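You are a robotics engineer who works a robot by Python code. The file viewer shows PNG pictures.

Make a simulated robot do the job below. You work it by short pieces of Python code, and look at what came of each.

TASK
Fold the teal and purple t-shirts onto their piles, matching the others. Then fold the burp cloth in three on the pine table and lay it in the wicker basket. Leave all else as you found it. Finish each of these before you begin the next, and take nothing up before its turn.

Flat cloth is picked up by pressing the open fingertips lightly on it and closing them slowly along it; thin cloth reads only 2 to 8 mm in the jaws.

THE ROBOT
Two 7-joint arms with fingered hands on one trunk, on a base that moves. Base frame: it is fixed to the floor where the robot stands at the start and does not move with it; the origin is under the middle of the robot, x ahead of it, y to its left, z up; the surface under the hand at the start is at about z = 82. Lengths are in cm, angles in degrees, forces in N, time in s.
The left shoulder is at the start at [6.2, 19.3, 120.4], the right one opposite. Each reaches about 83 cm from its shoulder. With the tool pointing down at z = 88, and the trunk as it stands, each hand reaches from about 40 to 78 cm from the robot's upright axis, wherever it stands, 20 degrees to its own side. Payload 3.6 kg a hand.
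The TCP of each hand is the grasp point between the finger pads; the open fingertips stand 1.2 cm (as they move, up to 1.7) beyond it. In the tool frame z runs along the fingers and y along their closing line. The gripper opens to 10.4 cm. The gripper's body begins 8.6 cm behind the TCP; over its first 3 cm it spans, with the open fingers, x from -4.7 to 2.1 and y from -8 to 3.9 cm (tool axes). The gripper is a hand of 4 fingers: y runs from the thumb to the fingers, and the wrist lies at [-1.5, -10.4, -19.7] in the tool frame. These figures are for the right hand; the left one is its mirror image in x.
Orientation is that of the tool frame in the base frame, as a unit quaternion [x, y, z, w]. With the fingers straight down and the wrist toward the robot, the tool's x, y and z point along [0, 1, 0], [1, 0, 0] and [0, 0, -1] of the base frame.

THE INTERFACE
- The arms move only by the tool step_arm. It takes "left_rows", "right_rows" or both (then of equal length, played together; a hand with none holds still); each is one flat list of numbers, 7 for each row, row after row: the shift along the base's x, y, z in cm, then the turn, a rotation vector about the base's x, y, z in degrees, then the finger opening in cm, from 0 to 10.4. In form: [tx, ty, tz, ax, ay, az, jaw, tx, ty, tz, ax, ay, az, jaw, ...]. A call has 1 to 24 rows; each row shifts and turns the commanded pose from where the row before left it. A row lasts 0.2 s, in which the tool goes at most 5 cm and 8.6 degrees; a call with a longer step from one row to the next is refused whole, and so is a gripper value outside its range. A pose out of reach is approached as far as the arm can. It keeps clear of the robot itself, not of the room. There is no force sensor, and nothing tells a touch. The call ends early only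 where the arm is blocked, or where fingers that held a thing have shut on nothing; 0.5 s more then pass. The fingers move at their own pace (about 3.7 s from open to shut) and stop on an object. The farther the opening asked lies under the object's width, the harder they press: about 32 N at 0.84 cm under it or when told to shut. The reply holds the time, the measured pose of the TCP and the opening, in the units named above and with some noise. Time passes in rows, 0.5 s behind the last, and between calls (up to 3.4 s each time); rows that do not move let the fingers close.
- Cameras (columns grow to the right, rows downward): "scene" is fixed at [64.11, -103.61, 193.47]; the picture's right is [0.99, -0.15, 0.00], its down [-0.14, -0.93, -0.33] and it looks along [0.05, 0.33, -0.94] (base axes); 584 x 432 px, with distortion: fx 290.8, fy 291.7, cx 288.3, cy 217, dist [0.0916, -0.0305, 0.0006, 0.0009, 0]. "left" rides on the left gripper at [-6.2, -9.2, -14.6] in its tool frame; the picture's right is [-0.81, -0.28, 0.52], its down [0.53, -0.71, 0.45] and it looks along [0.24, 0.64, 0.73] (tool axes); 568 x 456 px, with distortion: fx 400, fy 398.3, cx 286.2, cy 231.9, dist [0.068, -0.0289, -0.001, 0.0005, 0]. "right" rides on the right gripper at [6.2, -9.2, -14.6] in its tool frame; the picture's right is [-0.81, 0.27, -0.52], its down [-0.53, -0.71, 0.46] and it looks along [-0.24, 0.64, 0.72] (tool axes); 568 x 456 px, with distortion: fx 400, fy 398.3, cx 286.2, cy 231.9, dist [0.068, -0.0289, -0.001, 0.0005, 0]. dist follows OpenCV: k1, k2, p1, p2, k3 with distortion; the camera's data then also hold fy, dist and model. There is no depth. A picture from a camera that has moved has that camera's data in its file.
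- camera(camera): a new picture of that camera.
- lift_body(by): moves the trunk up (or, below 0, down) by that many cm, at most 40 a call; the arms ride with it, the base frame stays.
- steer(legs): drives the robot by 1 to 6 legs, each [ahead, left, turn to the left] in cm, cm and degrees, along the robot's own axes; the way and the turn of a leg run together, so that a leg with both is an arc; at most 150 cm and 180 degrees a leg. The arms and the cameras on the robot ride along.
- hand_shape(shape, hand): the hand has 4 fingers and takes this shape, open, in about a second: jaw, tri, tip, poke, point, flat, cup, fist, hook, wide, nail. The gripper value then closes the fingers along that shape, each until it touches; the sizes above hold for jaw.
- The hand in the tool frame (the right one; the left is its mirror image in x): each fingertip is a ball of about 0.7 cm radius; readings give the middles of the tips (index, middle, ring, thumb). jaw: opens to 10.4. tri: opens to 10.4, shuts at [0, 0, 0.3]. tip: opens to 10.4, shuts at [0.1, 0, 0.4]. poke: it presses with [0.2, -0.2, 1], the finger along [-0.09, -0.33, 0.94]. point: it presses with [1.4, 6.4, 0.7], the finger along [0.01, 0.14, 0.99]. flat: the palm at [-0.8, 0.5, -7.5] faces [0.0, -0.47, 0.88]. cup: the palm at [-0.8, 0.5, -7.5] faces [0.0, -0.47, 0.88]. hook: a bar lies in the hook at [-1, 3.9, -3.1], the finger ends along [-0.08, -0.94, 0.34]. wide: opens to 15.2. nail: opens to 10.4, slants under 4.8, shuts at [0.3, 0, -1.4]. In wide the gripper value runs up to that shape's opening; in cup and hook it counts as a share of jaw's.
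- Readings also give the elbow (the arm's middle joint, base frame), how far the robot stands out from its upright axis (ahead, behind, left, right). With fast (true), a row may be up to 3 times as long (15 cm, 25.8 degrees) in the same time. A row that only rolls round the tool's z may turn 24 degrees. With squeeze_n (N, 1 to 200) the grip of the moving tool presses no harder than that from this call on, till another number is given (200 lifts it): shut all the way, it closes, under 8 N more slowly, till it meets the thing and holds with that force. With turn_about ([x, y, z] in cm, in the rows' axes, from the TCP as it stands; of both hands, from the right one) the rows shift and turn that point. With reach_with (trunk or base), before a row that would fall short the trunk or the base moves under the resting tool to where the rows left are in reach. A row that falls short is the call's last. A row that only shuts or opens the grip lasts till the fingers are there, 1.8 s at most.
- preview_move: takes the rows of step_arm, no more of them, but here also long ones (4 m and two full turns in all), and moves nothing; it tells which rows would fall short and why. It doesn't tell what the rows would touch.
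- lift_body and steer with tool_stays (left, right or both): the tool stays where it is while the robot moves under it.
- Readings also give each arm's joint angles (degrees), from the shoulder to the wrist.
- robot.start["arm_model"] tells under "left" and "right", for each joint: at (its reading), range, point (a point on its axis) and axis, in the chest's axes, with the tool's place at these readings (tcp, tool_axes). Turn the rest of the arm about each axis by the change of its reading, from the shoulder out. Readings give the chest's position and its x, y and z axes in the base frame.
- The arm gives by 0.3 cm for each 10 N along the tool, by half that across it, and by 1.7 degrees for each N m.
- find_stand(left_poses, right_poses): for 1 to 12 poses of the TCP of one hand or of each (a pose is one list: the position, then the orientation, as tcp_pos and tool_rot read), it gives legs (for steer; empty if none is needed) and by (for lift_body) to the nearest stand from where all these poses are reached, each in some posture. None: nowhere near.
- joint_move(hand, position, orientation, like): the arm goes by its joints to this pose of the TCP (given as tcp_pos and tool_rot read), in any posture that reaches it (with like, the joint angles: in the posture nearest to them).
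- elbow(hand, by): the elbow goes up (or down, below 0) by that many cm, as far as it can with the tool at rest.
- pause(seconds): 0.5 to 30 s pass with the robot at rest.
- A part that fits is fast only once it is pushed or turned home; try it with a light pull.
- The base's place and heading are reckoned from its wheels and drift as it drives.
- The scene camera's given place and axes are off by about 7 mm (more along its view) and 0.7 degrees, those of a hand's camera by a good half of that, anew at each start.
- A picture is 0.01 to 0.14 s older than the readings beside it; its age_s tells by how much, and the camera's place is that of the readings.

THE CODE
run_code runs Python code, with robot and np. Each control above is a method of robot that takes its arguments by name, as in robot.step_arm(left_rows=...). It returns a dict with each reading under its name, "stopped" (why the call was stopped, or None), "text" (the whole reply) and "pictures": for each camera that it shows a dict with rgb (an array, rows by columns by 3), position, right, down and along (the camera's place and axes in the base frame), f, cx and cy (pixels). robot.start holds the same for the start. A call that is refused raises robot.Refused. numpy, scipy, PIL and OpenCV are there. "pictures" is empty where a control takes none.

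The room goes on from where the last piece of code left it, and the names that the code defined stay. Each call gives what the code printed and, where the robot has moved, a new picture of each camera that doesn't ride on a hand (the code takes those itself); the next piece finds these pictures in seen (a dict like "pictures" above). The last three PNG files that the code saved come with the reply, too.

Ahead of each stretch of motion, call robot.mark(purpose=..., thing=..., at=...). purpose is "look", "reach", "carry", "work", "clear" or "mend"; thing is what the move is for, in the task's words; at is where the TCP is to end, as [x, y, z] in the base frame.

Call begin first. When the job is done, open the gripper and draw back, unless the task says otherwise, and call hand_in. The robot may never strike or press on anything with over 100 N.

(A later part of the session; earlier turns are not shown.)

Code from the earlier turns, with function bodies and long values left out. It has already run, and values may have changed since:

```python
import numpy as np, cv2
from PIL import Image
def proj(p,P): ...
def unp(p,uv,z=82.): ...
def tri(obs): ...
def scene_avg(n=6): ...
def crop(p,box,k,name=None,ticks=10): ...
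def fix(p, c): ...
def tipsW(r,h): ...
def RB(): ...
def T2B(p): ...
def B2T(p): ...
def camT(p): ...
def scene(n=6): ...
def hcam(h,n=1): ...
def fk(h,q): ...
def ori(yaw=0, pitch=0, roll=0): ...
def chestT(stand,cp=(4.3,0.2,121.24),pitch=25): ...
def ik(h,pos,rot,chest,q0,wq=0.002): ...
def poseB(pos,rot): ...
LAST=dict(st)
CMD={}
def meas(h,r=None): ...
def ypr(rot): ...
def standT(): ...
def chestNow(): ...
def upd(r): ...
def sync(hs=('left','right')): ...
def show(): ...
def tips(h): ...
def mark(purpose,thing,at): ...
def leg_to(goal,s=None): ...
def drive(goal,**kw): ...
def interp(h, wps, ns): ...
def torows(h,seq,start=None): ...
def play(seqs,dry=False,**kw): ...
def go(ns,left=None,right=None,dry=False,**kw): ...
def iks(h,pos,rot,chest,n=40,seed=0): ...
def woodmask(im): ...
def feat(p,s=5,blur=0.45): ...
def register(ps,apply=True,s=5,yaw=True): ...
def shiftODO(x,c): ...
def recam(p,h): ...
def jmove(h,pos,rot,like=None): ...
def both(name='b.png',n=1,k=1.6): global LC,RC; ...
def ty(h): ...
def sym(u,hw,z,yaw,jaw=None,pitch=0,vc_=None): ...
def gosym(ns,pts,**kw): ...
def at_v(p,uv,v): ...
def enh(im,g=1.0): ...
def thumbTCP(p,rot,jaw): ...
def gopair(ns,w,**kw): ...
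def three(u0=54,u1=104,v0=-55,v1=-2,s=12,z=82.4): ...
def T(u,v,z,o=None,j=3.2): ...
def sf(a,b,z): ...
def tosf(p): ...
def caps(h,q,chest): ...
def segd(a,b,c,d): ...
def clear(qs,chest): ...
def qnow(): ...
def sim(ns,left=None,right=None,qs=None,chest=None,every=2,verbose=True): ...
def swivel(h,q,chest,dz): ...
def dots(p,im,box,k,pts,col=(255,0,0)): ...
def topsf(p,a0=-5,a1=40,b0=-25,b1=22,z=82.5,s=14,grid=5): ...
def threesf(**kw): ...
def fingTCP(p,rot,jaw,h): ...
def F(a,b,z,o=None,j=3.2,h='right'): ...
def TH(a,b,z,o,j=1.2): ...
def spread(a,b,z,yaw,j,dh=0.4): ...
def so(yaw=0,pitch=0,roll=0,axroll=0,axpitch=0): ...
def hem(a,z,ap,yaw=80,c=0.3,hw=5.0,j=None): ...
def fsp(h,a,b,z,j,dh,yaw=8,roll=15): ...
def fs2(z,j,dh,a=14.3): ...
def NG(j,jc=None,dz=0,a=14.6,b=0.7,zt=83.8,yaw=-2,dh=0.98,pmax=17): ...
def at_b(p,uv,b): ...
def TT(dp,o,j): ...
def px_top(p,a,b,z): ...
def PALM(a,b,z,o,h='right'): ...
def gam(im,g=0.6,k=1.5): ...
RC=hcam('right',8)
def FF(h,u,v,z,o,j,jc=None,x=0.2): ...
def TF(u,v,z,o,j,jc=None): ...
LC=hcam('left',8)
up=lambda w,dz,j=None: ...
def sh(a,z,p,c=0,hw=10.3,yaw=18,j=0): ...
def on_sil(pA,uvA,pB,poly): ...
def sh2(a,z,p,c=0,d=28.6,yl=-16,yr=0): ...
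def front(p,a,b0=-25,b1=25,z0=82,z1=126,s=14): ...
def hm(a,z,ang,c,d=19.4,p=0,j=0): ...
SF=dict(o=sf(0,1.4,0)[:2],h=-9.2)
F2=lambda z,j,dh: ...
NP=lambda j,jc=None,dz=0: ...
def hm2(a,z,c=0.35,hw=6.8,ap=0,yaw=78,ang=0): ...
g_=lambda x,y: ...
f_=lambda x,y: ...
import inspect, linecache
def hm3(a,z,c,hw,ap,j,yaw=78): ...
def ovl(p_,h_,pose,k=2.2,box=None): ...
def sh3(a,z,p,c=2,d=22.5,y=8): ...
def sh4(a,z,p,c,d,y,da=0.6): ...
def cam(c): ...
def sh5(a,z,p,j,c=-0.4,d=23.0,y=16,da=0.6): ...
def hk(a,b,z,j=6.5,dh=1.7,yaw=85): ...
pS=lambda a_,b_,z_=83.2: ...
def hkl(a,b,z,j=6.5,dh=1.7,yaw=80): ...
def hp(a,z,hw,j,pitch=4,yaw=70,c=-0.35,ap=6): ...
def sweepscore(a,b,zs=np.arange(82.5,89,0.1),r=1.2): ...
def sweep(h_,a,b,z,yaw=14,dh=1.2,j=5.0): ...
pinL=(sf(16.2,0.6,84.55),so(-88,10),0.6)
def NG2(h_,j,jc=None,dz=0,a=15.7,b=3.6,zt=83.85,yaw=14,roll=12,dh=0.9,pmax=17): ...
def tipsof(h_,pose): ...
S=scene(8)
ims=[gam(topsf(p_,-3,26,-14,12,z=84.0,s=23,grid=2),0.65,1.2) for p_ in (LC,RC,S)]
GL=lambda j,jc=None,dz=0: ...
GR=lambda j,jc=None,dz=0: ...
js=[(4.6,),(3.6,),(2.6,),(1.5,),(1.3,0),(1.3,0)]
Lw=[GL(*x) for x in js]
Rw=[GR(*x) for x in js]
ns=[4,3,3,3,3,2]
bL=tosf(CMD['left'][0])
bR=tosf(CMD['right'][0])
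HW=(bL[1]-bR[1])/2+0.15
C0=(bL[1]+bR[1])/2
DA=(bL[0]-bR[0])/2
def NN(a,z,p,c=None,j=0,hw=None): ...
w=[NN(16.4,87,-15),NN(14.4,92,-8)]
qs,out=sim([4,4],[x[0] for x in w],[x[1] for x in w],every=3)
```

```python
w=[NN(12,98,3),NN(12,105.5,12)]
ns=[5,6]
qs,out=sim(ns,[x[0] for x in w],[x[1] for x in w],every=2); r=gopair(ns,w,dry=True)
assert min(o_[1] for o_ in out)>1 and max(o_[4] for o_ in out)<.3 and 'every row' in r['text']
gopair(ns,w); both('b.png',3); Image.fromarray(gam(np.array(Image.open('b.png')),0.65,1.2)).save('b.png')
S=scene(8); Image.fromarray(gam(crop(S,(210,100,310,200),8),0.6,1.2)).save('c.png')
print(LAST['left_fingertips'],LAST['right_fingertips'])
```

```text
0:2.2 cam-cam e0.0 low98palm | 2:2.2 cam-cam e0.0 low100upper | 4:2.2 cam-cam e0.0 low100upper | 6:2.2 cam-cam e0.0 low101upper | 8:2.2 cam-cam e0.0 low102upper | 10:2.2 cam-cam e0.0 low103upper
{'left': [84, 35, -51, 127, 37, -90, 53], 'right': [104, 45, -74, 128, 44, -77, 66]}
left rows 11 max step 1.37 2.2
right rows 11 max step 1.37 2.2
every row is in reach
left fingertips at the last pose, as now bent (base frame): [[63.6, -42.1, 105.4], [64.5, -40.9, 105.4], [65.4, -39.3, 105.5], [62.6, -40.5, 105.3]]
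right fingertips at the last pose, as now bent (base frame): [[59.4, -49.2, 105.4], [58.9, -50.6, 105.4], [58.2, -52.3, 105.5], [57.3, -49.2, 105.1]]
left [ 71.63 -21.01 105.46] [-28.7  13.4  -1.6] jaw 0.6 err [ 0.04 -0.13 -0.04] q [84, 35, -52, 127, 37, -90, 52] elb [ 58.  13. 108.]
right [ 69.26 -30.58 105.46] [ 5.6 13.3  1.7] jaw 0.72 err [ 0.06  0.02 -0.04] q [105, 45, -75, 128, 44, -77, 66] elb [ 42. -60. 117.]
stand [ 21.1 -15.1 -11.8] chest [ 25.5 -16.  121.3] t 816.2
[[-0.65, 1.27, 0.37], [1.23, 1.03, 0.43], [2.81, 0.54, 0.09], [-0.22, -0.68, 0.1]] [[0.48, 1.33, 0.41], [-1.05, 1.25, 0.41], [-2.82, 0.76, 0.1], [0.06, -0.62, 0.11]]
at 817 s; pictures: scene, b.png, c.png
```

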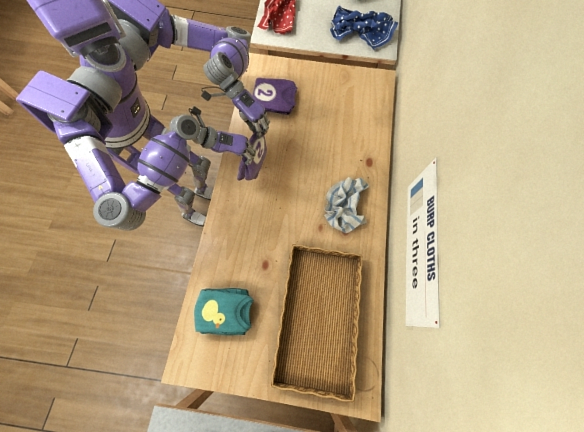

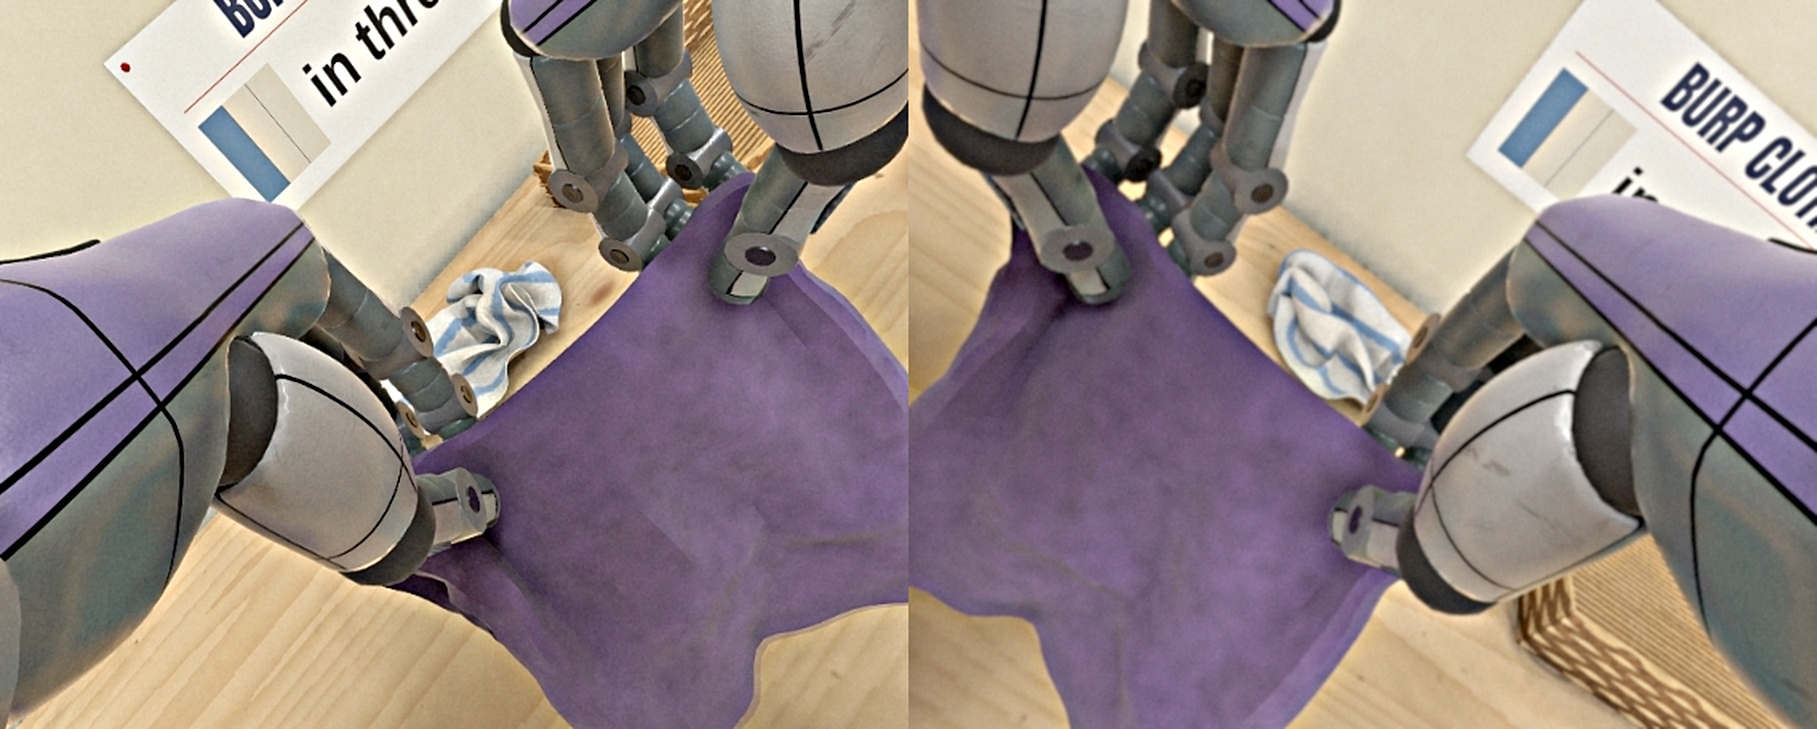

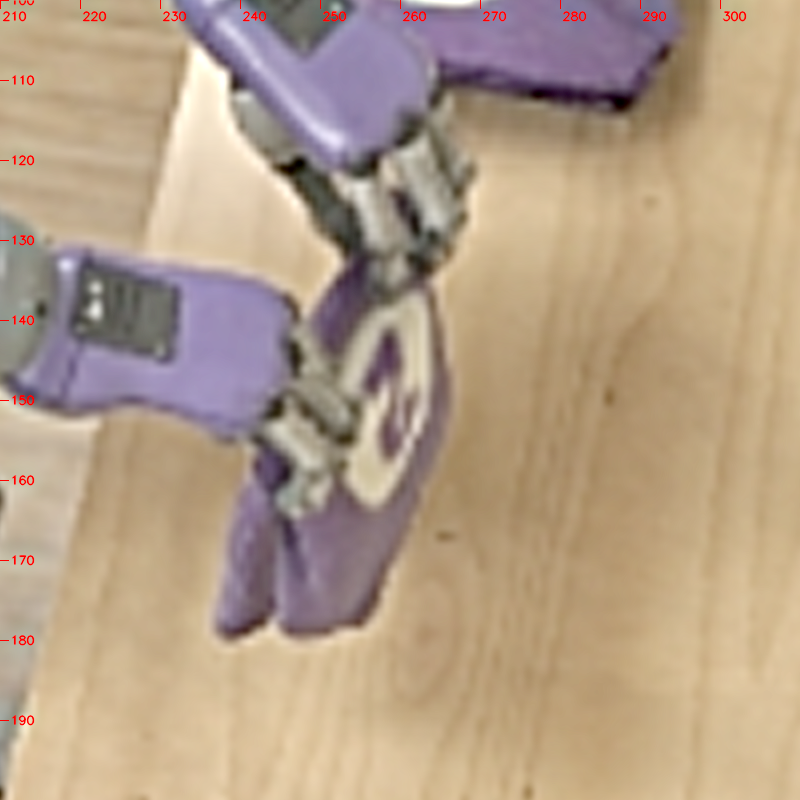

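```python
SFpurple=dict(SF)
mark('carry','purple t-shirt',(62.5,8.4,88))
print(tosf(standT()))
drive((19.5,14.9,-2.0))
both('b.png',3); S=scene(6)
x=register([LC,RC],apply=False)
SF.update(o=np.array([62.0,13.4]),h=2.0*-1)
print([tosf(meas(h_)[0]) for h_ in('left','right')])
Image.fromarray(gam(crop(S,(215,0,330,130),7),0.6,1.2)).save('c.png')
```

```text
[-38.5  -0.7]
left [ 70.47  16.92 105.51] [-19.5  13.4  -1.6] jaw 0.56 err [0. 0. 0.] q [85, 35, -52, 127, 37, -90, 52] elb [ 52.  49. 108.]
right [ 69.7    7.06 105.44] [14.9 13.3  1.9] jaw 0.73 err [0. 0. 0.] q [105, 45, -75, 128, 44, -77, 66] elb [ 48. -26. 117.]
stand [19.8 14.8 -2.6] chest [ 24.1  14.3 121.3] t 820.0
reg [-0.06  0.69  0.17] ncc 0.26 n 17247 c [108.  11.]
[array([8.3, 3.8]), array([ 7.9, -6.1])]
at 821 s; pictures: scene, b.png, c.png
```

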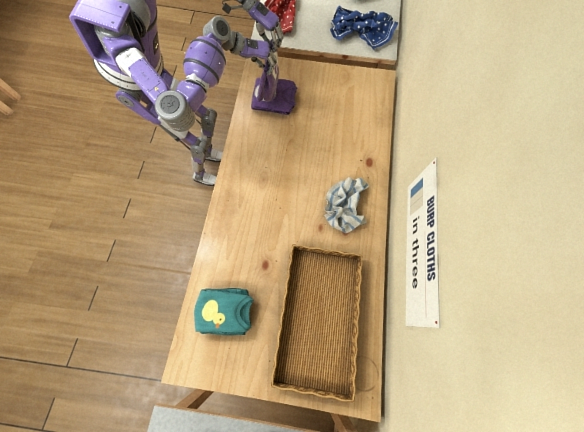

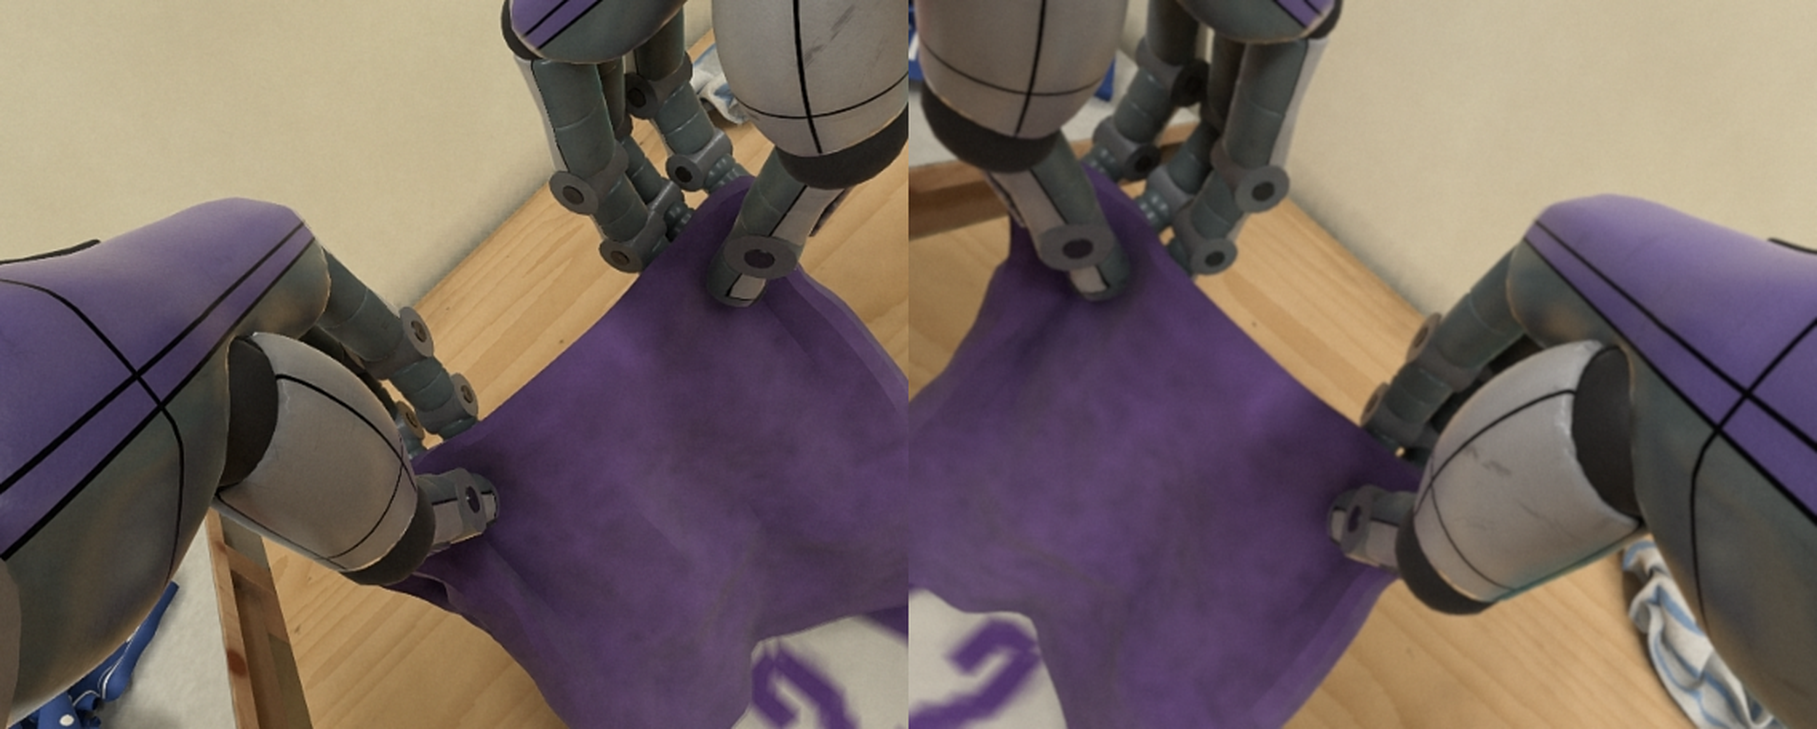

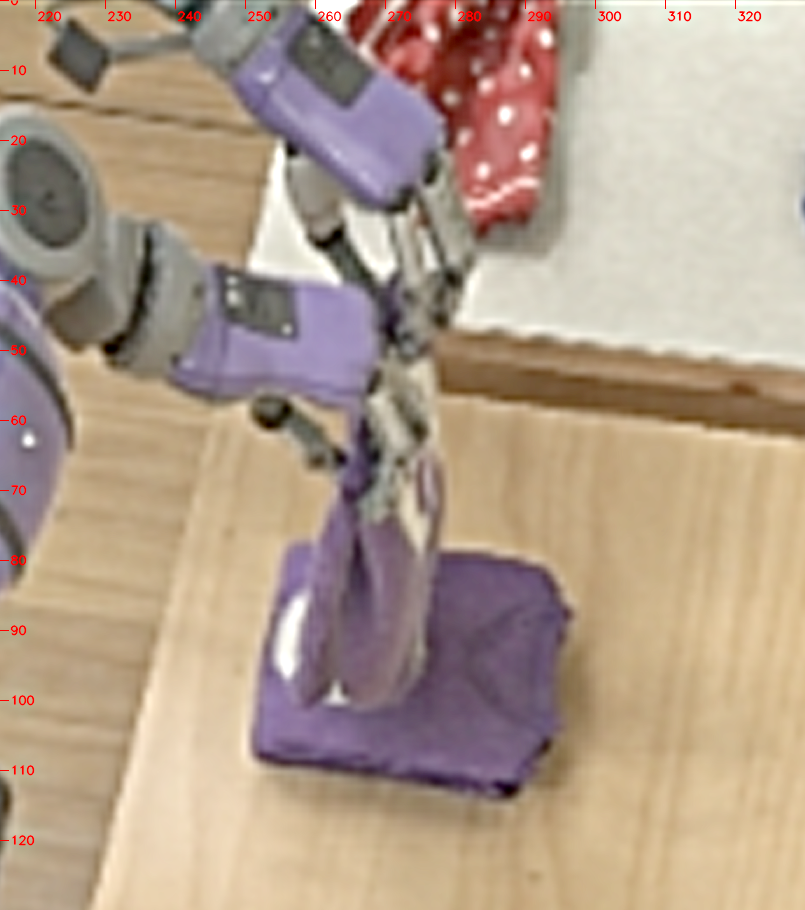

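```python
w=[NN(17,105.8,14,c=-0.6),NN(24.6,104.5,16,c=0),NN(25,100,18,c=0)]
ns=[5,5,4]
qs,out=sim(ns,[x[0] for x in w],[x[1] for x in w],every=3); r=gopair(ns,w,dry=True)
assert min(o_[1] for o_ in out)>1 and max(o_[4] for o_ in out)<.3 and 'every row' in r['text']
gopair(ns,w); both('b.png',3); Image.fromarray(gam(np.array(Image.open('b.png')),0.65,1.2)).save('b.png')
S=scene(8); Image.fromarray(gam(crop(S,(235,30,335,130),8),0.6,1.2)).save('c.png')
print(LAST['left_fingertips'],LAST['right_fingertips'])
```

```text
1:2.2 cam-cam e0.0 low103upper | 4:2.2 cam-cam e0.0 low104upper | 7:2.2 cam-cam e0.0 low104upper | 10:2.2 cam-cam e0.0 low104upper | 13:2.2 cam-cam e0.0 low102upper
{'left': [85, 27, -54, 89, 31, -60, 36], 'right': [100, 31, -78, 89, 36, -52, 51]}
left rows 14 max step 1.97 0.5
right rows 14 max step 1.97 0.5
every row is in reach
left fingertips at the last pose, as now bent (base frame): [[89.7, -9.9, 100.0], [90.8, -8.4, 99.9], [91.3, -6.7, 100.1], [88.6, -8.5, 99.7]]
right fingertips at the last pose, as now bent (base frame): [[87.0, -17.6, 100.1], [86.9, -19.0, 100.1], [86.4, -20.8, 100.2], [85.1, -17.9, 99.7]]
left [ 87.35  17.53 100.01] [-19.4  19.3   0.1] jaw 0.55 err [-0.01  0.01  0.01] q [85, 27, -54, 90, 31, -61, 35] elb [ 53.  44. 107.]
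right [ 86.6    7.59 100.  ] [15.7 19.1 -0.6] jaw 0.73 err [-0.01  0.05  0.  ] q [100, 30, -78, 89, 36, -53, 51] elb [ 52. -20. 114.]
stand [19.8 14.8 -2.6] chest [ 24.2  14.4 121.3] t 823.9
[[-0.79, 1.07, 0.34], [1.23, 1.03, 0.43], [2.81, 0.54, 0.09], [-0.28, -0.61, 0.07]] [[0.4, 1.33, 0.42], [-1.05, 1.25, 0.41], [-2.82, 0.76, 0.1], [0.06, -0.62, 0.11]]
at 825 s; pictures: scene, b.png, c.png
```

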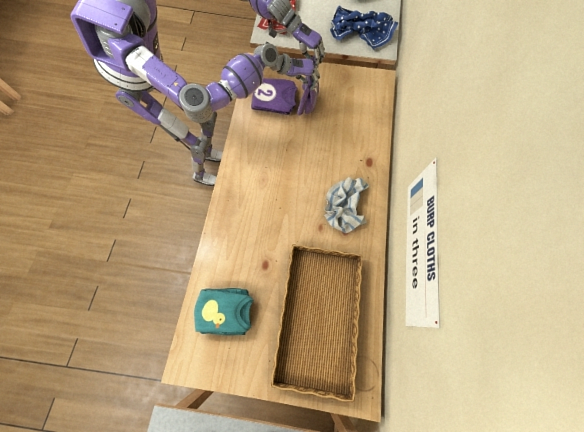

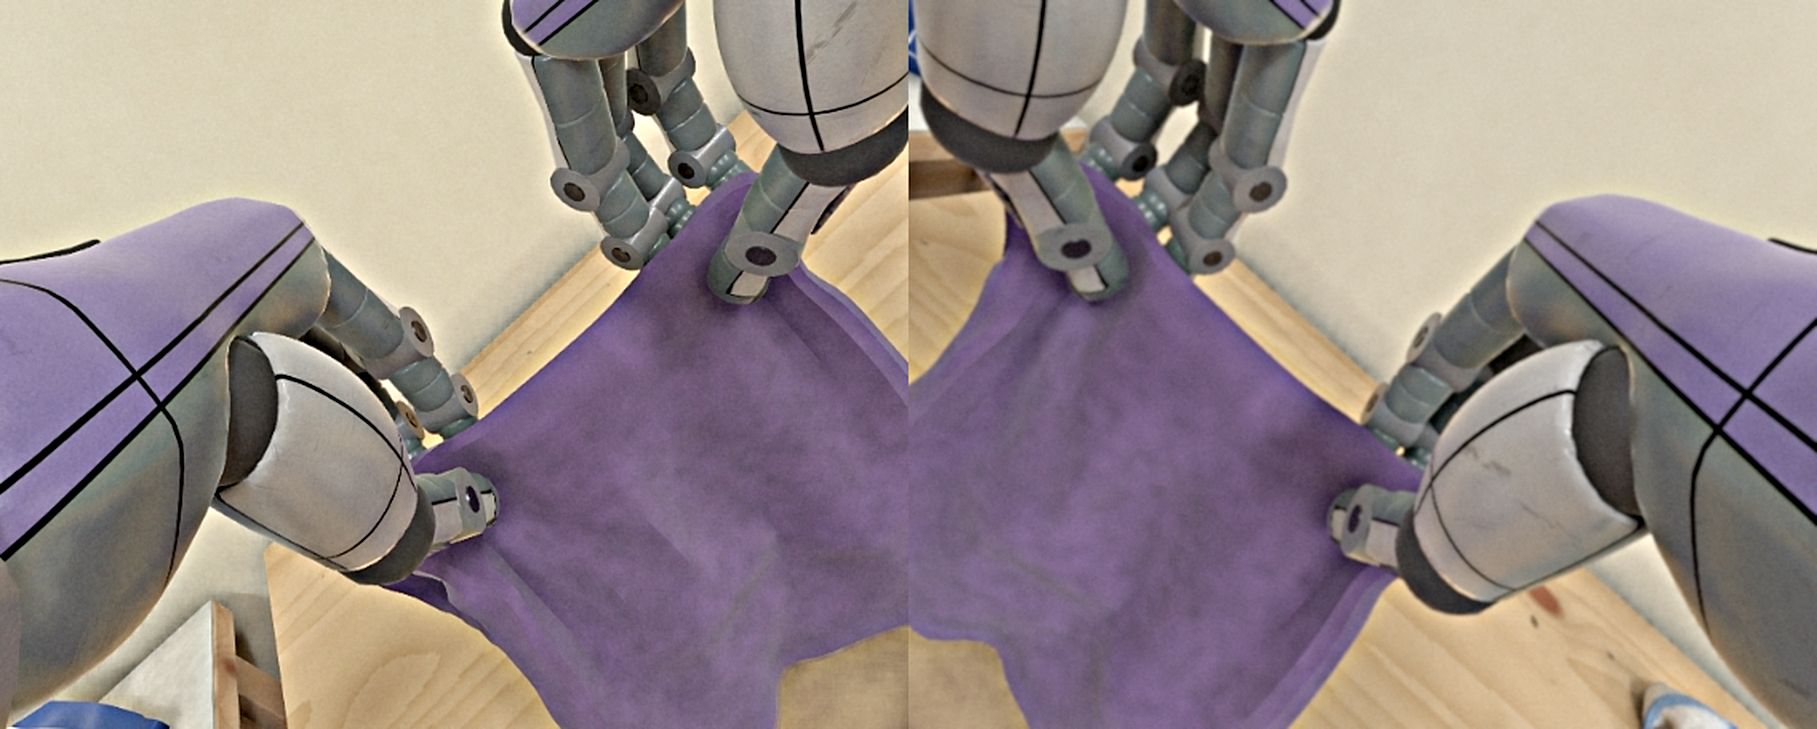

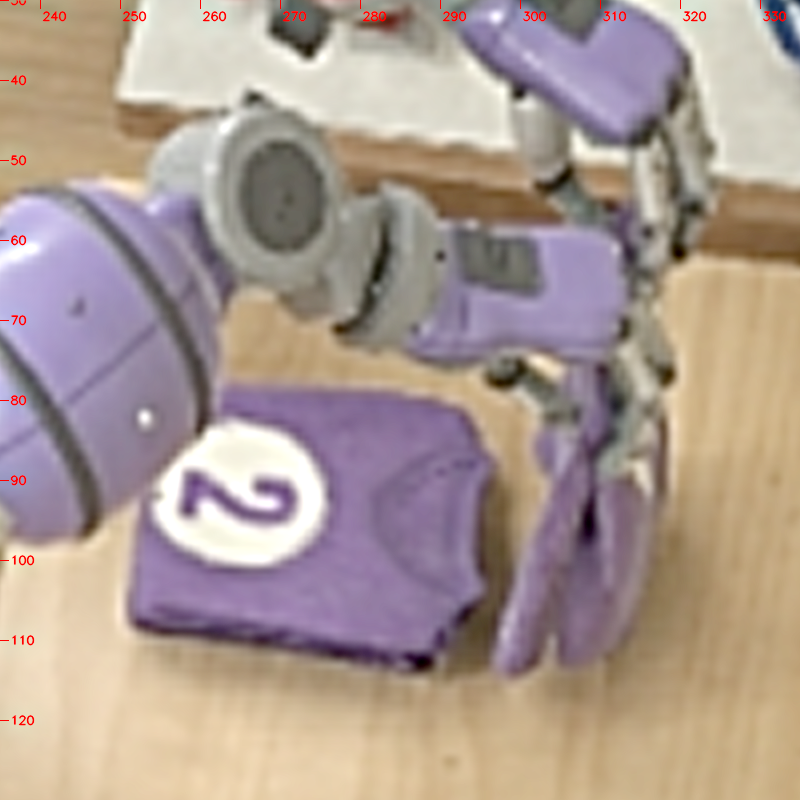

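```python
w=[NN(23,98.9,21,c=0),NN(18,98.3,27,c=0),NN(12.5,96.9,35,c=0),NN(7.5,94.4,44,c=0)]
ns=[3,4,5,5]
qs,out=sim(ns,[x[0] for x in w],[x[1] for x in w],every=3); r=gopair(ns,w,dry=True)
assert min(o_[1] for o_ in out)>1 and max(o_[4] for o_ in out)<.3 and 'every row' in r['text']
gopair(ns,w); both('b.png',3); Image.fromarray(gam(np.array(Image.open('b.png')),0.65,1.2)).save('b.png')
S=scene(8); im=gam(crop(S,(220,30,320,130),8),0.6,1.2)
for h_ in('left','right'):
    for q_ in proj(S,tips(h_)): cv2.circle(im,(int((q_[0]-220)*8),int((q_[1]-30)*8)),5,(255,255,0),1)
Image.fromarray(im).save('c.png')
ims=[gam(topsf(p_,-6,24,-13,13,z=85.8,s=23,grid=2),0.65,1.2) for p_ in (LC,RC,S)]
Image.fromarray(np.hstack(ims)).save('t.png')
print(LAST['left_fingertips'],LAST['right_fingertips'])
```

```text
1:2.2 cam-cam e0.0 low101upper | 4:2.2 cam-cam e0.0 low99upper | 7:2.2 cam-cam e0.0 low97upper | 10:2.2 cam-cam e0.0 low95upper | 13:2.2 cam-cam e0.0 low93upper | 16:2.2 cam-cam e0.0 low92upper
{'left': [46, 40, -56, 129, -31, -57, 61], 'right': [69, 44, -83, 129, -32, -68, 78]}
left rows 17 max step 1.38 1.8
right rows 17 max step 1.38 1.8
every row is in reach
left fingertips at the last pose, as now bent (base frame): [[73.1, -4.2, 94.8], [74.1, -2.6, 95.0], [74.6, -0.9, 95.1], [72.3, -2.9, 93.9]]
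right fingertips at the last pose, as now bent (base frame): [[70.4, -11.9, 95.1], [70.2, -13.3, 95.1], [69.6, -15.0, 95.3], [68.7, -12.2, 94.0]]
left [69.81 18.13 94.44] [-25.2  43.5  10.8] jaw 0.4 err [-0.06 -0.    0.04] q [47, 41, -57, 130, -30, -58, 62] elb [39. 52. 98.]
right [69.1   8.23 94.45] [ 21.   43.8 -10.6] jaw 0.74 err [-0.02  0.08  0.05] q [70, 44, -84, 129, -32, -68, 79] elb [ 42. -25. 104.]
stand [19.8 14.8 -2.6] chest [ 24.1  14.4 121.3] t 828.6
[[-0.41, 1.23, 0.55], [1.23, 1.03, 0.43], [2.76, 0.4, -0.02], [-0.18, -0.44, 0.09]] [[0.33, 1.41, 0.5], [-1.09, 1.2, 0.38], [-2.82, 0.76, 0.1], [0.19, -0.54, 0.1]]
at 835 s; pictures: scene, b.png, c.png, t.png
```

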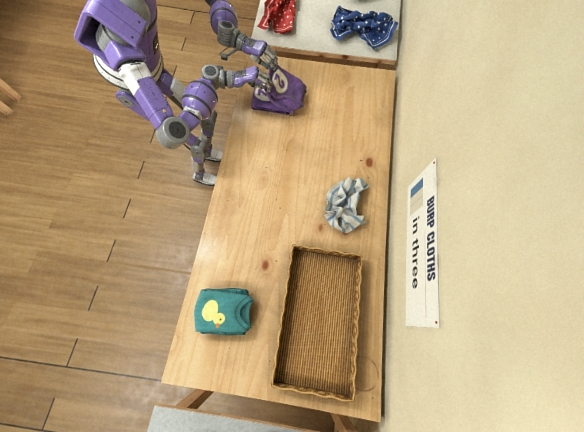

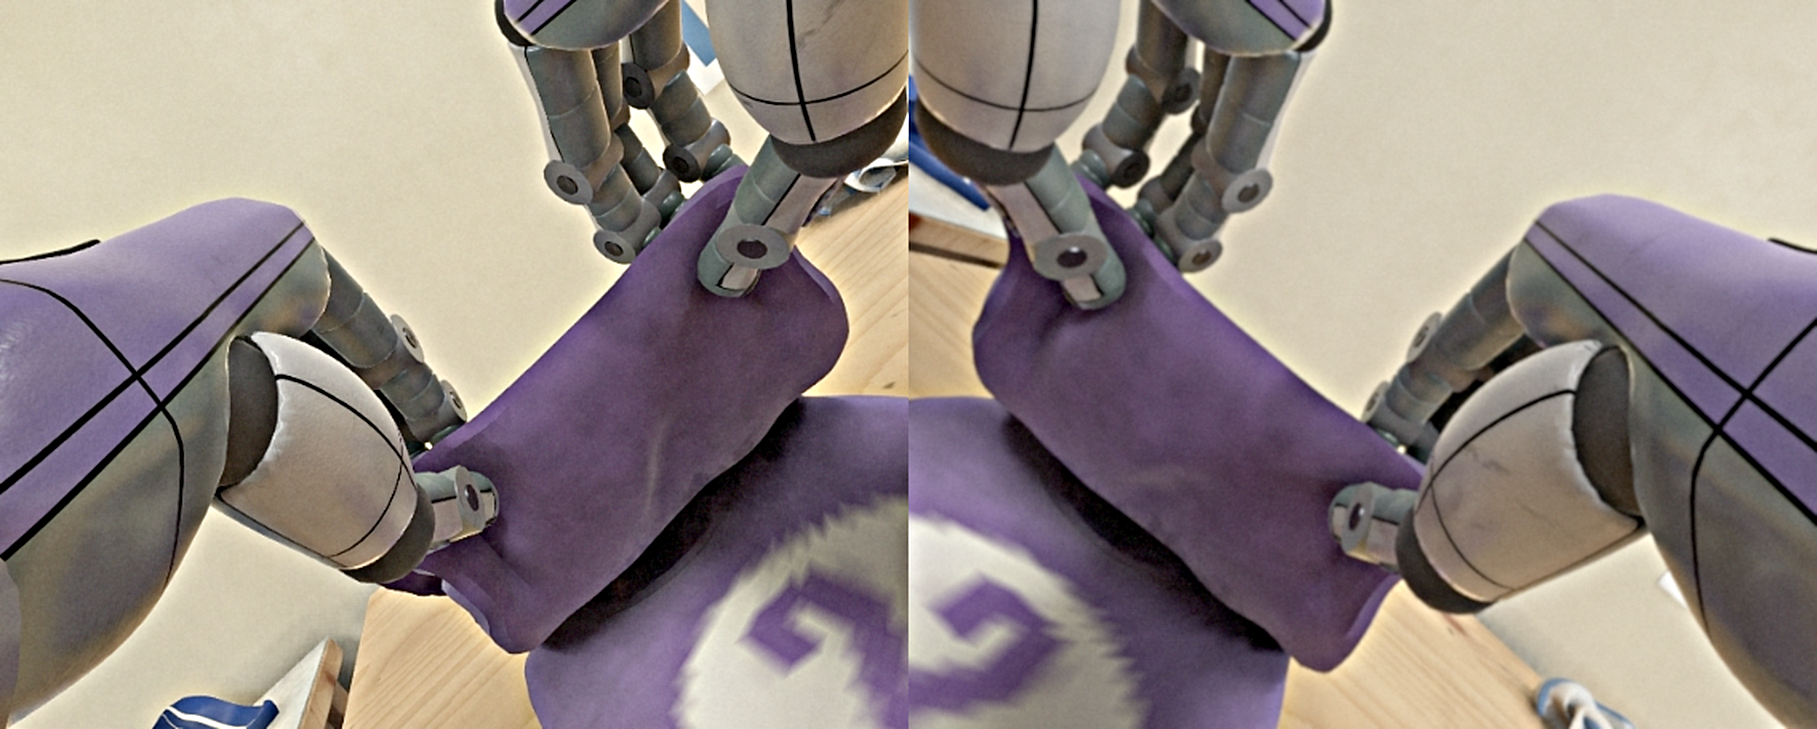

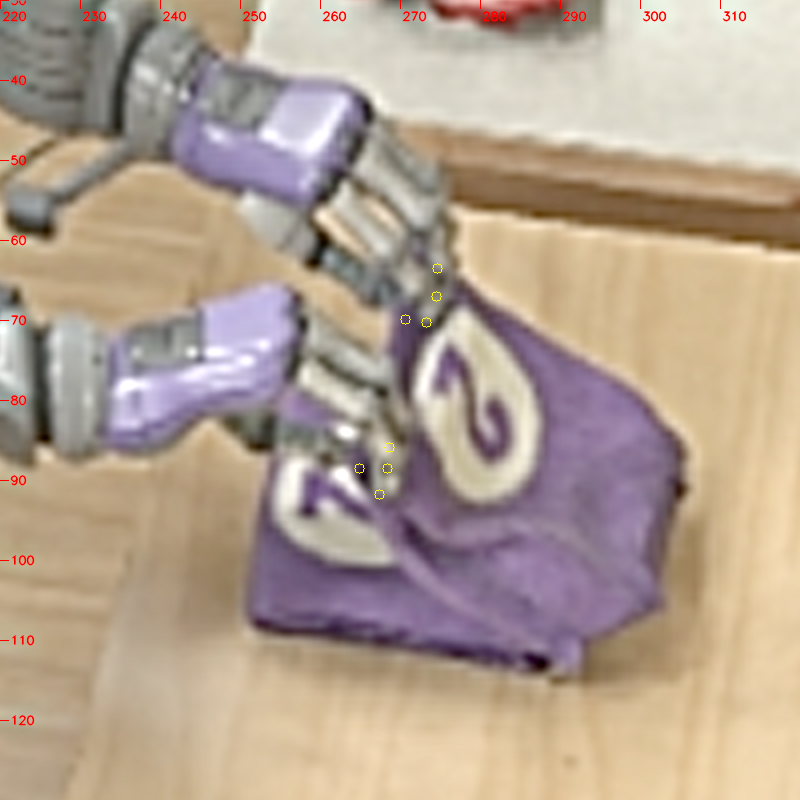

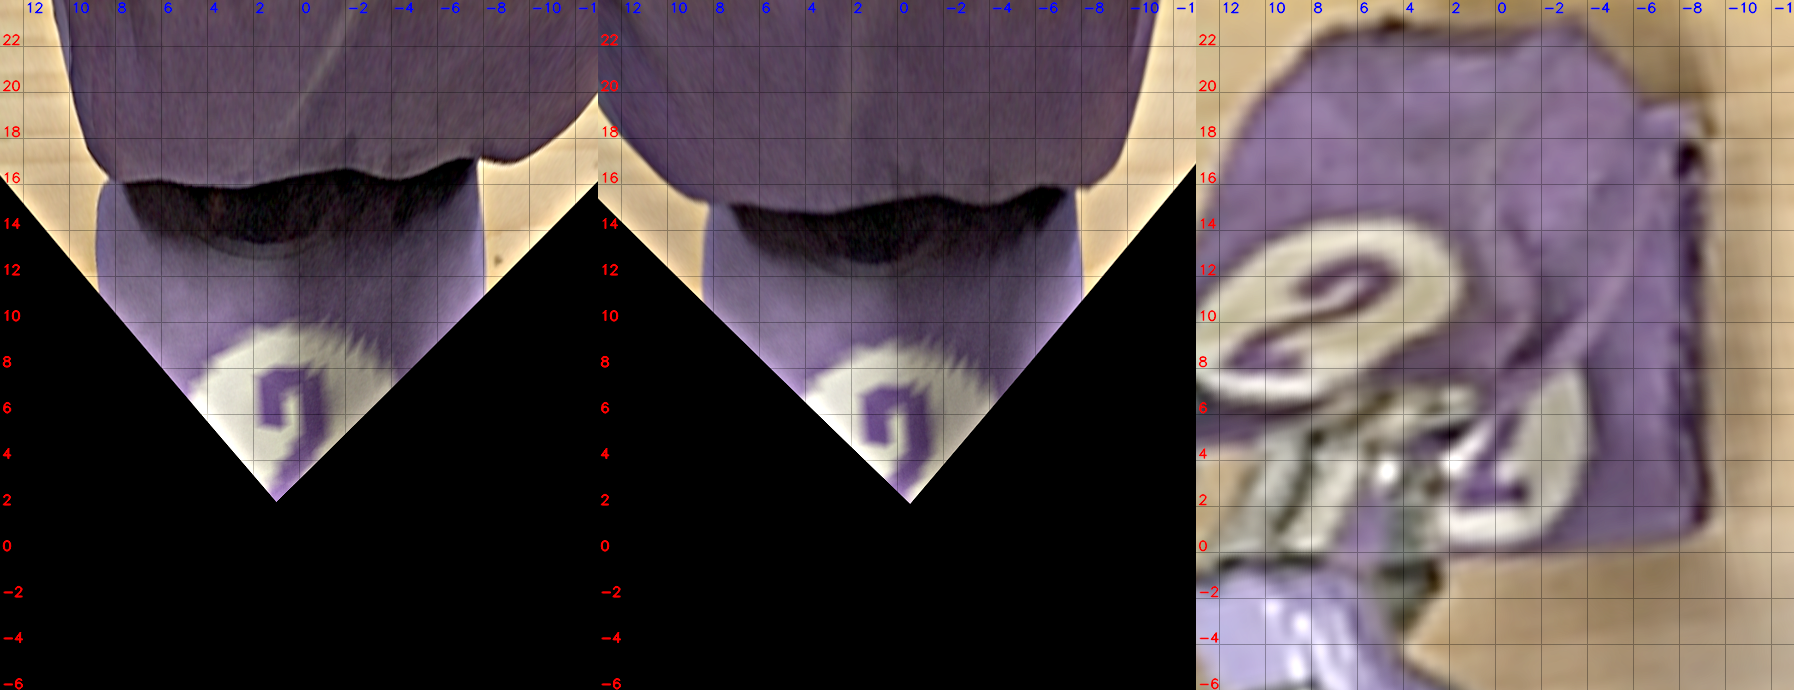

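```python
w=[NN(4.2,91.4,52,c=0.3),NN(2.3,88.2,57,c=0.4)]
ns=[4,5]
qs,out=sim(ns,[x[0] for x in w],[x[1] for x in w],every=2); r=gopair(ns,w,dry=True)
assert min(o_[1] for o_ in out)>1 and max(o_[4] for o_ in out)<.3 and 'every row' in r['text'] and min(o_[5] for o_ in out)>83
gopair(ns,w); both('b.png',3); Image.fromarray(gam(np.array(Image.open('b.png')),0.65,1.2)).save('b.png')
S=scene(12); Image.fromarray(gam(crop(S,(220,40,320,130),9),0.6,1.2)).save('c.png')
Image.fromarray(gam(topsf(S,-6,24,-13,13,z=87.5,s=23,grid=2),0.65,1.2)).save('t.png')
print(LAST['left_fingertips'],LAST['right_fingertips'])
for h_ in CMD: print([np.r_[tosf(t),round(t[2],1)].tolist() for t in tips(h_)])
```

```text
0:2.2 cam-cam e0.0 low92upper | 2:2.2 cam-cam e0.0 low90fore | 4:2.2 cam-cam e0.0 low89cam | 6:2.2 cam-cam e0.0 low87cam | 8:2.2 cam-cam e0.0 low85cam
{'left': [31, 41, -62, 120, -75, -52, 88], 'right': [58, 41, -94, 119, -67, -72, 93]}
left rows 9 max step 1.27 2.0
right rows 9 max step 1.27 2.0
every row is in reach
left fingertips at the last pose, as now bent (base frame): [[68.5, -1.9, 88.9], [69.1, -0.5, 89.0], [69.5, 1.3, 89.1], [67.7, -0.8, 87.7]]
right fingertips at the last pose, as now bent (base frame): [[65.5, -9.8, 89.1], [65.2, -11.2, 89.2], [64.6, -12.9, 89.4], [64.1, -10.1, 87.8]]
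left [64.53 18.71 88.23] [-31.8  55.3  19.6] jaw 0.4 err [-0.16  0.    0.03] q [29, 40, -60, 120, -75, -51, 87] elb [31. 52. 95.]
right [63.85  8.83 88.22] [ 28.1  55.1 -19.6] jaw 0.74 err [-0.09  0.1   0.02] q [57, 42, -93, 119, -67, -72, 92] elb [ 37. -24.  99.]
stand [19.8 14.8 -2.6] chest [ 24.1  14.4 121.3] t 839.7
[[-0.13, 1.22, 0.46], [1.23, 1.03, 0.43], [2.76, 0.4, -0.02], [-0.06, -0.47, 0.06]] [[0.41, 1.59, 0.43], [-1.09, 1.2, 0.38], [-2.82, 0.76, 0.1], [0.23, -0.34, 0.09]]
[[3.3, 4.9, 89.0], [3.5, 6.2, 89.1], [3.2, 7.9, 89.1], [2.1, 5.5, 87.8]]
[[3.1, -3.6, 89.2], [3.2, -5.2, 89.2], [3.1, -7.0, 89.3], [1.9, -4.4, 87.8]]
at 840 s; pictures: scene, b.png, c.png, t.png
```

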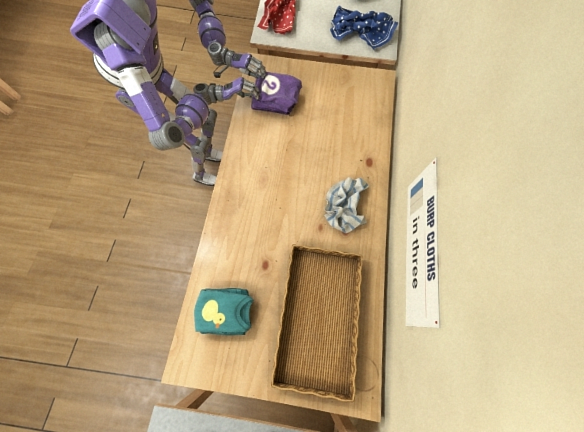

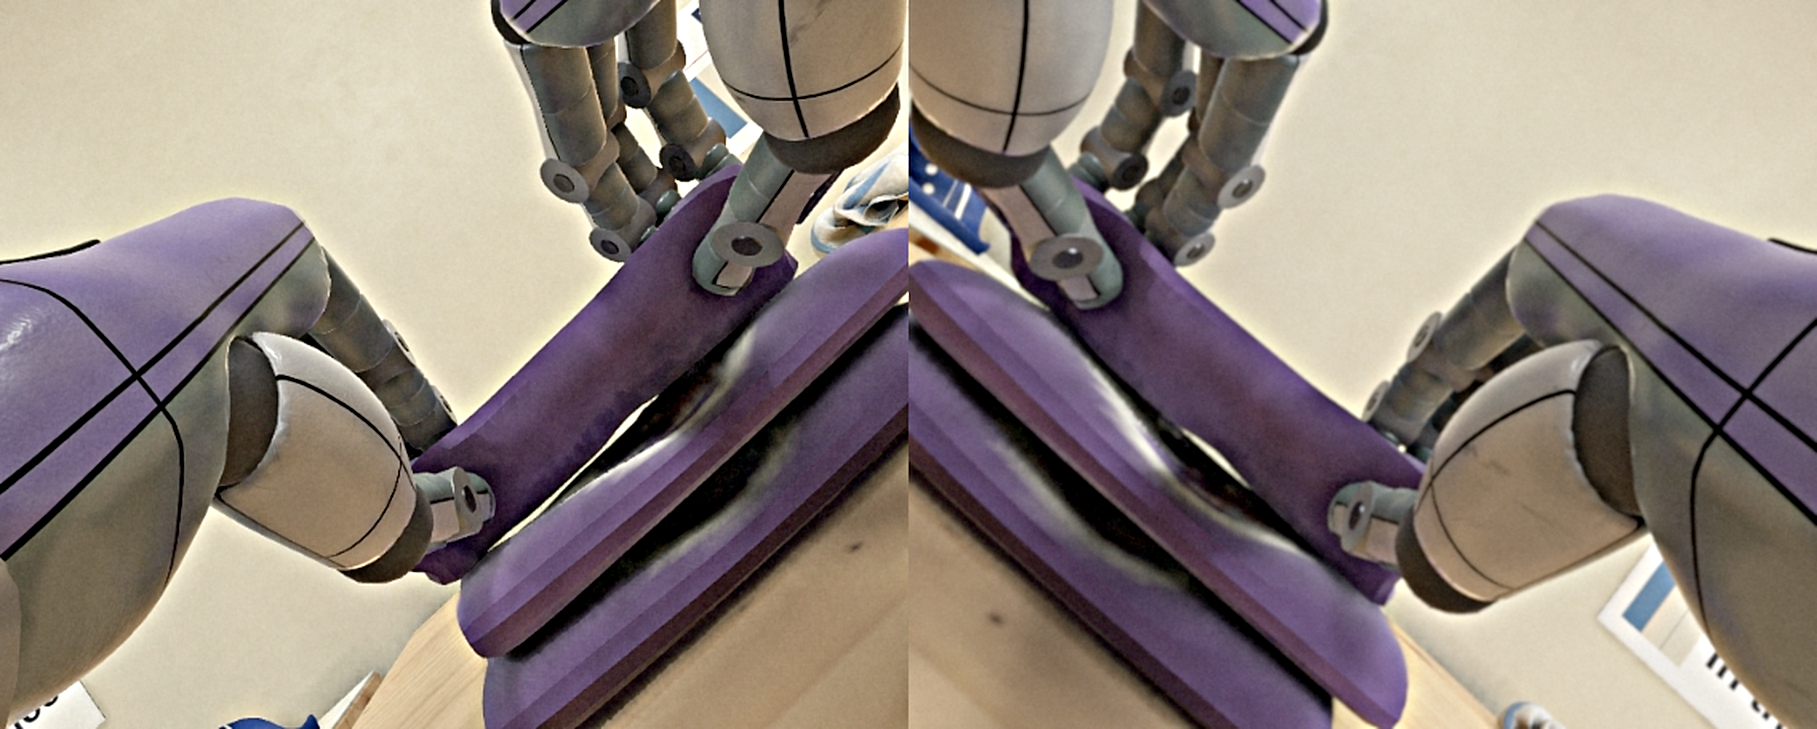

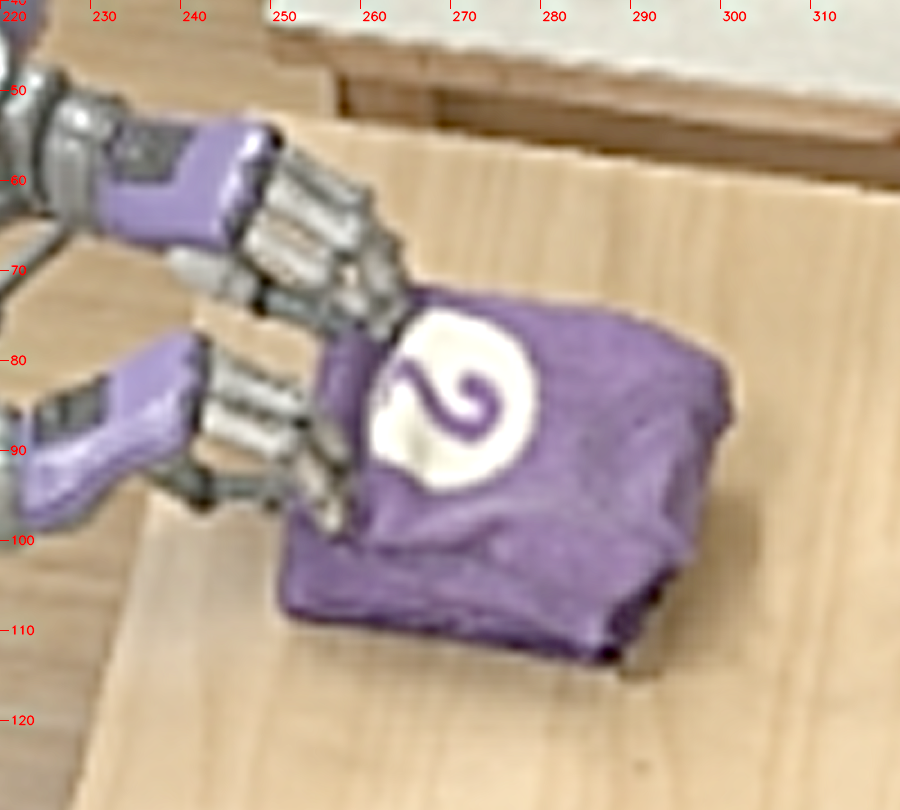

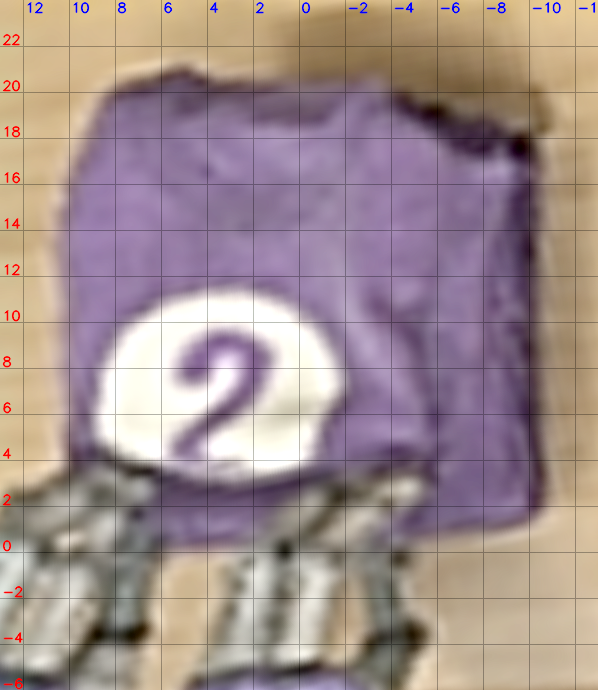

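```python
end=NN(1.0,87.9,57,c=0.15)
ea=sf(1,0,0)-sf(0,0,0); eb=sf(0,1,0)-sf(0,0,0)
def rel(k,dp,p,j):
    o=NN(0,0,p)[k][1]; th=end[k][0]+end[k][1].apply([0,-0.45,0.08])
    return (thumbTCP(th+np.array(dp),o,j),o,j)
w=[end]+[tuple(rel(k,-ea*da+[0,0,dz]+eb*db*(1-2*k),p,j) for k in(0,1)) for da,dz,db,p,j in((0.1,0,0,57,1.2),(0.4,0,0,57,3.5),(3.2,0.3,0.3,55,4.5),(5.5,6,2.5,42,4.5))]
ns=[3,3,4,4,5]
qs,out=sim(ns,[x[0] for x in w],[x[1] for x in w],every=2); r=gopair(ns,w,dry=True)
assert min(o_[1] for o_ in out)>1 and max(o_[4] for o_ in out)<.3 and 'every row' in r['text'] and min(o_[5] for o_ in out)>83
gopair(ns[:1],w[:1])
mark('clear','purple t-shirt',w[-1][1][0])
gopair(ns[1:],w[1:]); both('b.png',3); Image.fromarray(gam(np.array(Image.open('b.png')),0.65,1.2)).save('b.png')
S=scene(12); Image.fromarray(gam(crop(S,(220,40,320,130),9),0.6,1.2)).save('c.png')
```

```text
0:2.2 cam-cam e0.0 low85cam | 2:2.2 cam-cam e0.0 low85cam | 4:1.9 cam-cam e0.0 low85cam | 6:1.6 cam-cam e0.0 low86cam | 8:1.2 cam-cam e0.0 low86cam | 10:1.1 cam-cam e0.0 low87cam | 12:1.3 cam-cam e0.0 low87cam | 14:1.8 cam-cam e0.0 low89fore | 16:3.4 cam-cam e0.0 low91fore | 18:5.0 cam-cam e1.7 low91upper
{'left': [23, 43, -50, 144, -44, -58, 58], 'right': [68, 49, -97, 144, -44, -82, 80]}
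left rows 19 max step 1.67 2.6
right rows 19 max step 1.67 2.6
left hand would fall short: row 19 (row 19: joint 4 at its end (1 is at the shoulder); short by 1.7 cm and 3.0 degrees; the last pose is in reach with the trunk moved by 5.0 cm; with reach_with the robot looks for a place from which the rows are in reach)
right hand would fall short: row 19 (row 19: joint 4 at its end (1 is at the shoulder); short by 1.5 cm and 2.0 degrees; the last pose is in reach with the trunk moved by 5.0 cm; with reach_with the robot looks for a place from which the rows are in reach)
left fingertips at the last pose, as now bent (base frame): [[64.4, 1.5, 96.1], [64.9, 2.6, 96.2], [65.3, 4.4, 96.3], [63.2, 2.5, 95.3]]
right fingertips at the last pose, as now bent (base frame): [[60.2, -10.1, 96.3], [59.8, -11.6, 96.4], [59.2, -13.2, 96.6], [58.5, -10.3, 95.4]]
Traceback (most recent call last):
  File "code283", line 10, in <module>
    assert min(o_[1] for o_ in out)>1 and max(o_[4] for o_ in out)<.3 and 'every row' in r['text'] and min(o_[5] for o_ in out)>83
           ^^^^^^^^^^^^^^^^^^^^^^^^^^^^^^^^^^^^^^^^^^^^^^^^^^^^^^^^^^^^^^^^^^^^^^^^^^^^^^^^^^^^^^^^^^^^^^^^^^^^^^^^^^^^^^^^^^^^^^^
AssertionError
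at 840 s; pictures: scene
```

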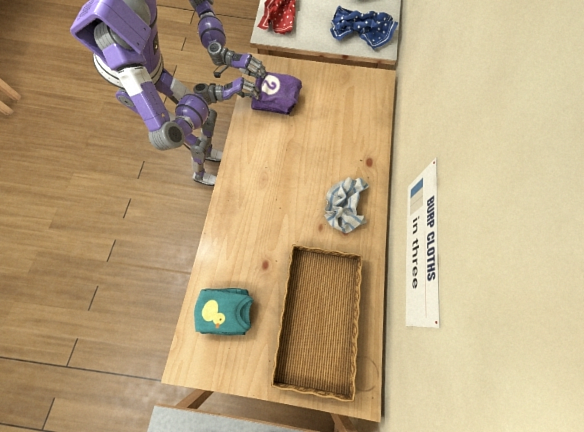

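```python
w=[end]+[tuple(rel(k,-ea*da+[0,0,dz]+eb*db*(1-2*k),p,j) for k in(0,1)) for da,dz,db,p,j in((0.1,0,0.05,57,1.2),(0.4,0,0.3,57,3.2),(3.2,0.3,0.8,55,4.0),(3.2,5.5,4,28,4.0))]
ns=[3,3,4,4,6]
qs,out=sim(ns,[x[0] for x in w],[x[1] for x in w],every=2); r=gopair(ns,w,dry=True)
assert min(o_[1] for o_ in out)>1 and max(o_[4] for o_ in out)<.3 and 'every row' in r['text'] and min(o_[5] for o_ in out)>83
gopair(ns[:1],w[:1])
mark('clear','purple t-shirt',w[-1][1][0])
gopair(ns[1:],w[1:]); both('b.png',3); Image.fromarray(gam(np.array(Image.open('b.png')),0.65,1.2)).save('b.png')
S=scene(12); Image.fromarray(gam(crop(S,(220,40,320,130),9),0.6,1.2)).save('c.png')
```

```text
1:2.2 cam-cam e0.0 low85cam | 3:2.1 cam-cam e0.0 low85cam | 5:1.9 cam-cam e0.0 low85cam | 7:1.8 cam-cam e0.0 low86cam | 9:1.8 cam-cam e0.0 low86cam | 11:2.0 cam-cam e0.0 low87cam | 13:2.6 cam-cam e0.0 low88cam | 15:3.8 cam-cam e0.0 low91fore | 17:6.0 cam-cam e0.0 low93upper | 19:8.8 cam-cam e1.2 low93upper
{'left': [39, 47, -47, 144, -9, -68, 52], 'right': [79, 54, -91, 144, -12, -75, 80]}
left rows 20 max step 1.37 4.5
right rows 20 max step 1.36 4.5
left hand would fall short: row 19, 20 (row 19: joint 4 at its end (1 is at the shoulder); short by 0.7 cm and 2.0 degrees; the last pose is in reach with the trunk moved by 5.0 cm; with reach_with the robot looks for a place from which the rows are in reach)
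right hand would fall short: row 19, 20 (row 19: joint 4 at its end (1 is at the shoulder); short by 0.3 cm and 1.0 degrees; the last pose is in reach with the trunk moved by 5.0 cm; with reach_with the robot looks for a place from which the rows are in reach)
left fingertips at the last pose, as now bent (base frame): [[67.4, 2.1, 94.7], [67.9, 3.2, 94.7], [68.3, 5.0, 94.9], [66.1, 3.2, 94.2]]
right fingertips at the last pose, as now bent (base frame): [[62.2, -12.4, 94.9], [61.8, -13.9, 94.9], [61.3, -15.6, 95.1], [60.3, -12.6, 94.3]]
Traceback (most recent call last):
  File "code284", line 5, in <module>
    assert min(o_[1] for o_ in out)>1 and max(o_[4] for o_ in out)<.3 and 'every row' in r['text'] and min(o_[5] for o_ in out)>83
           ^^^^^^^^^^^^^^^^^^^^^^^^^^^^^^^^^^^^^^^^^^^^^^^^^^^^^^^^^^^^^^^^^^^^^^^^^^^^^^^^^^^^^^^^^^^^^^^^^^^^^^^^^^^^^^^^^^^^^^^
AssertionError
at 840 s; pictures: scene
```

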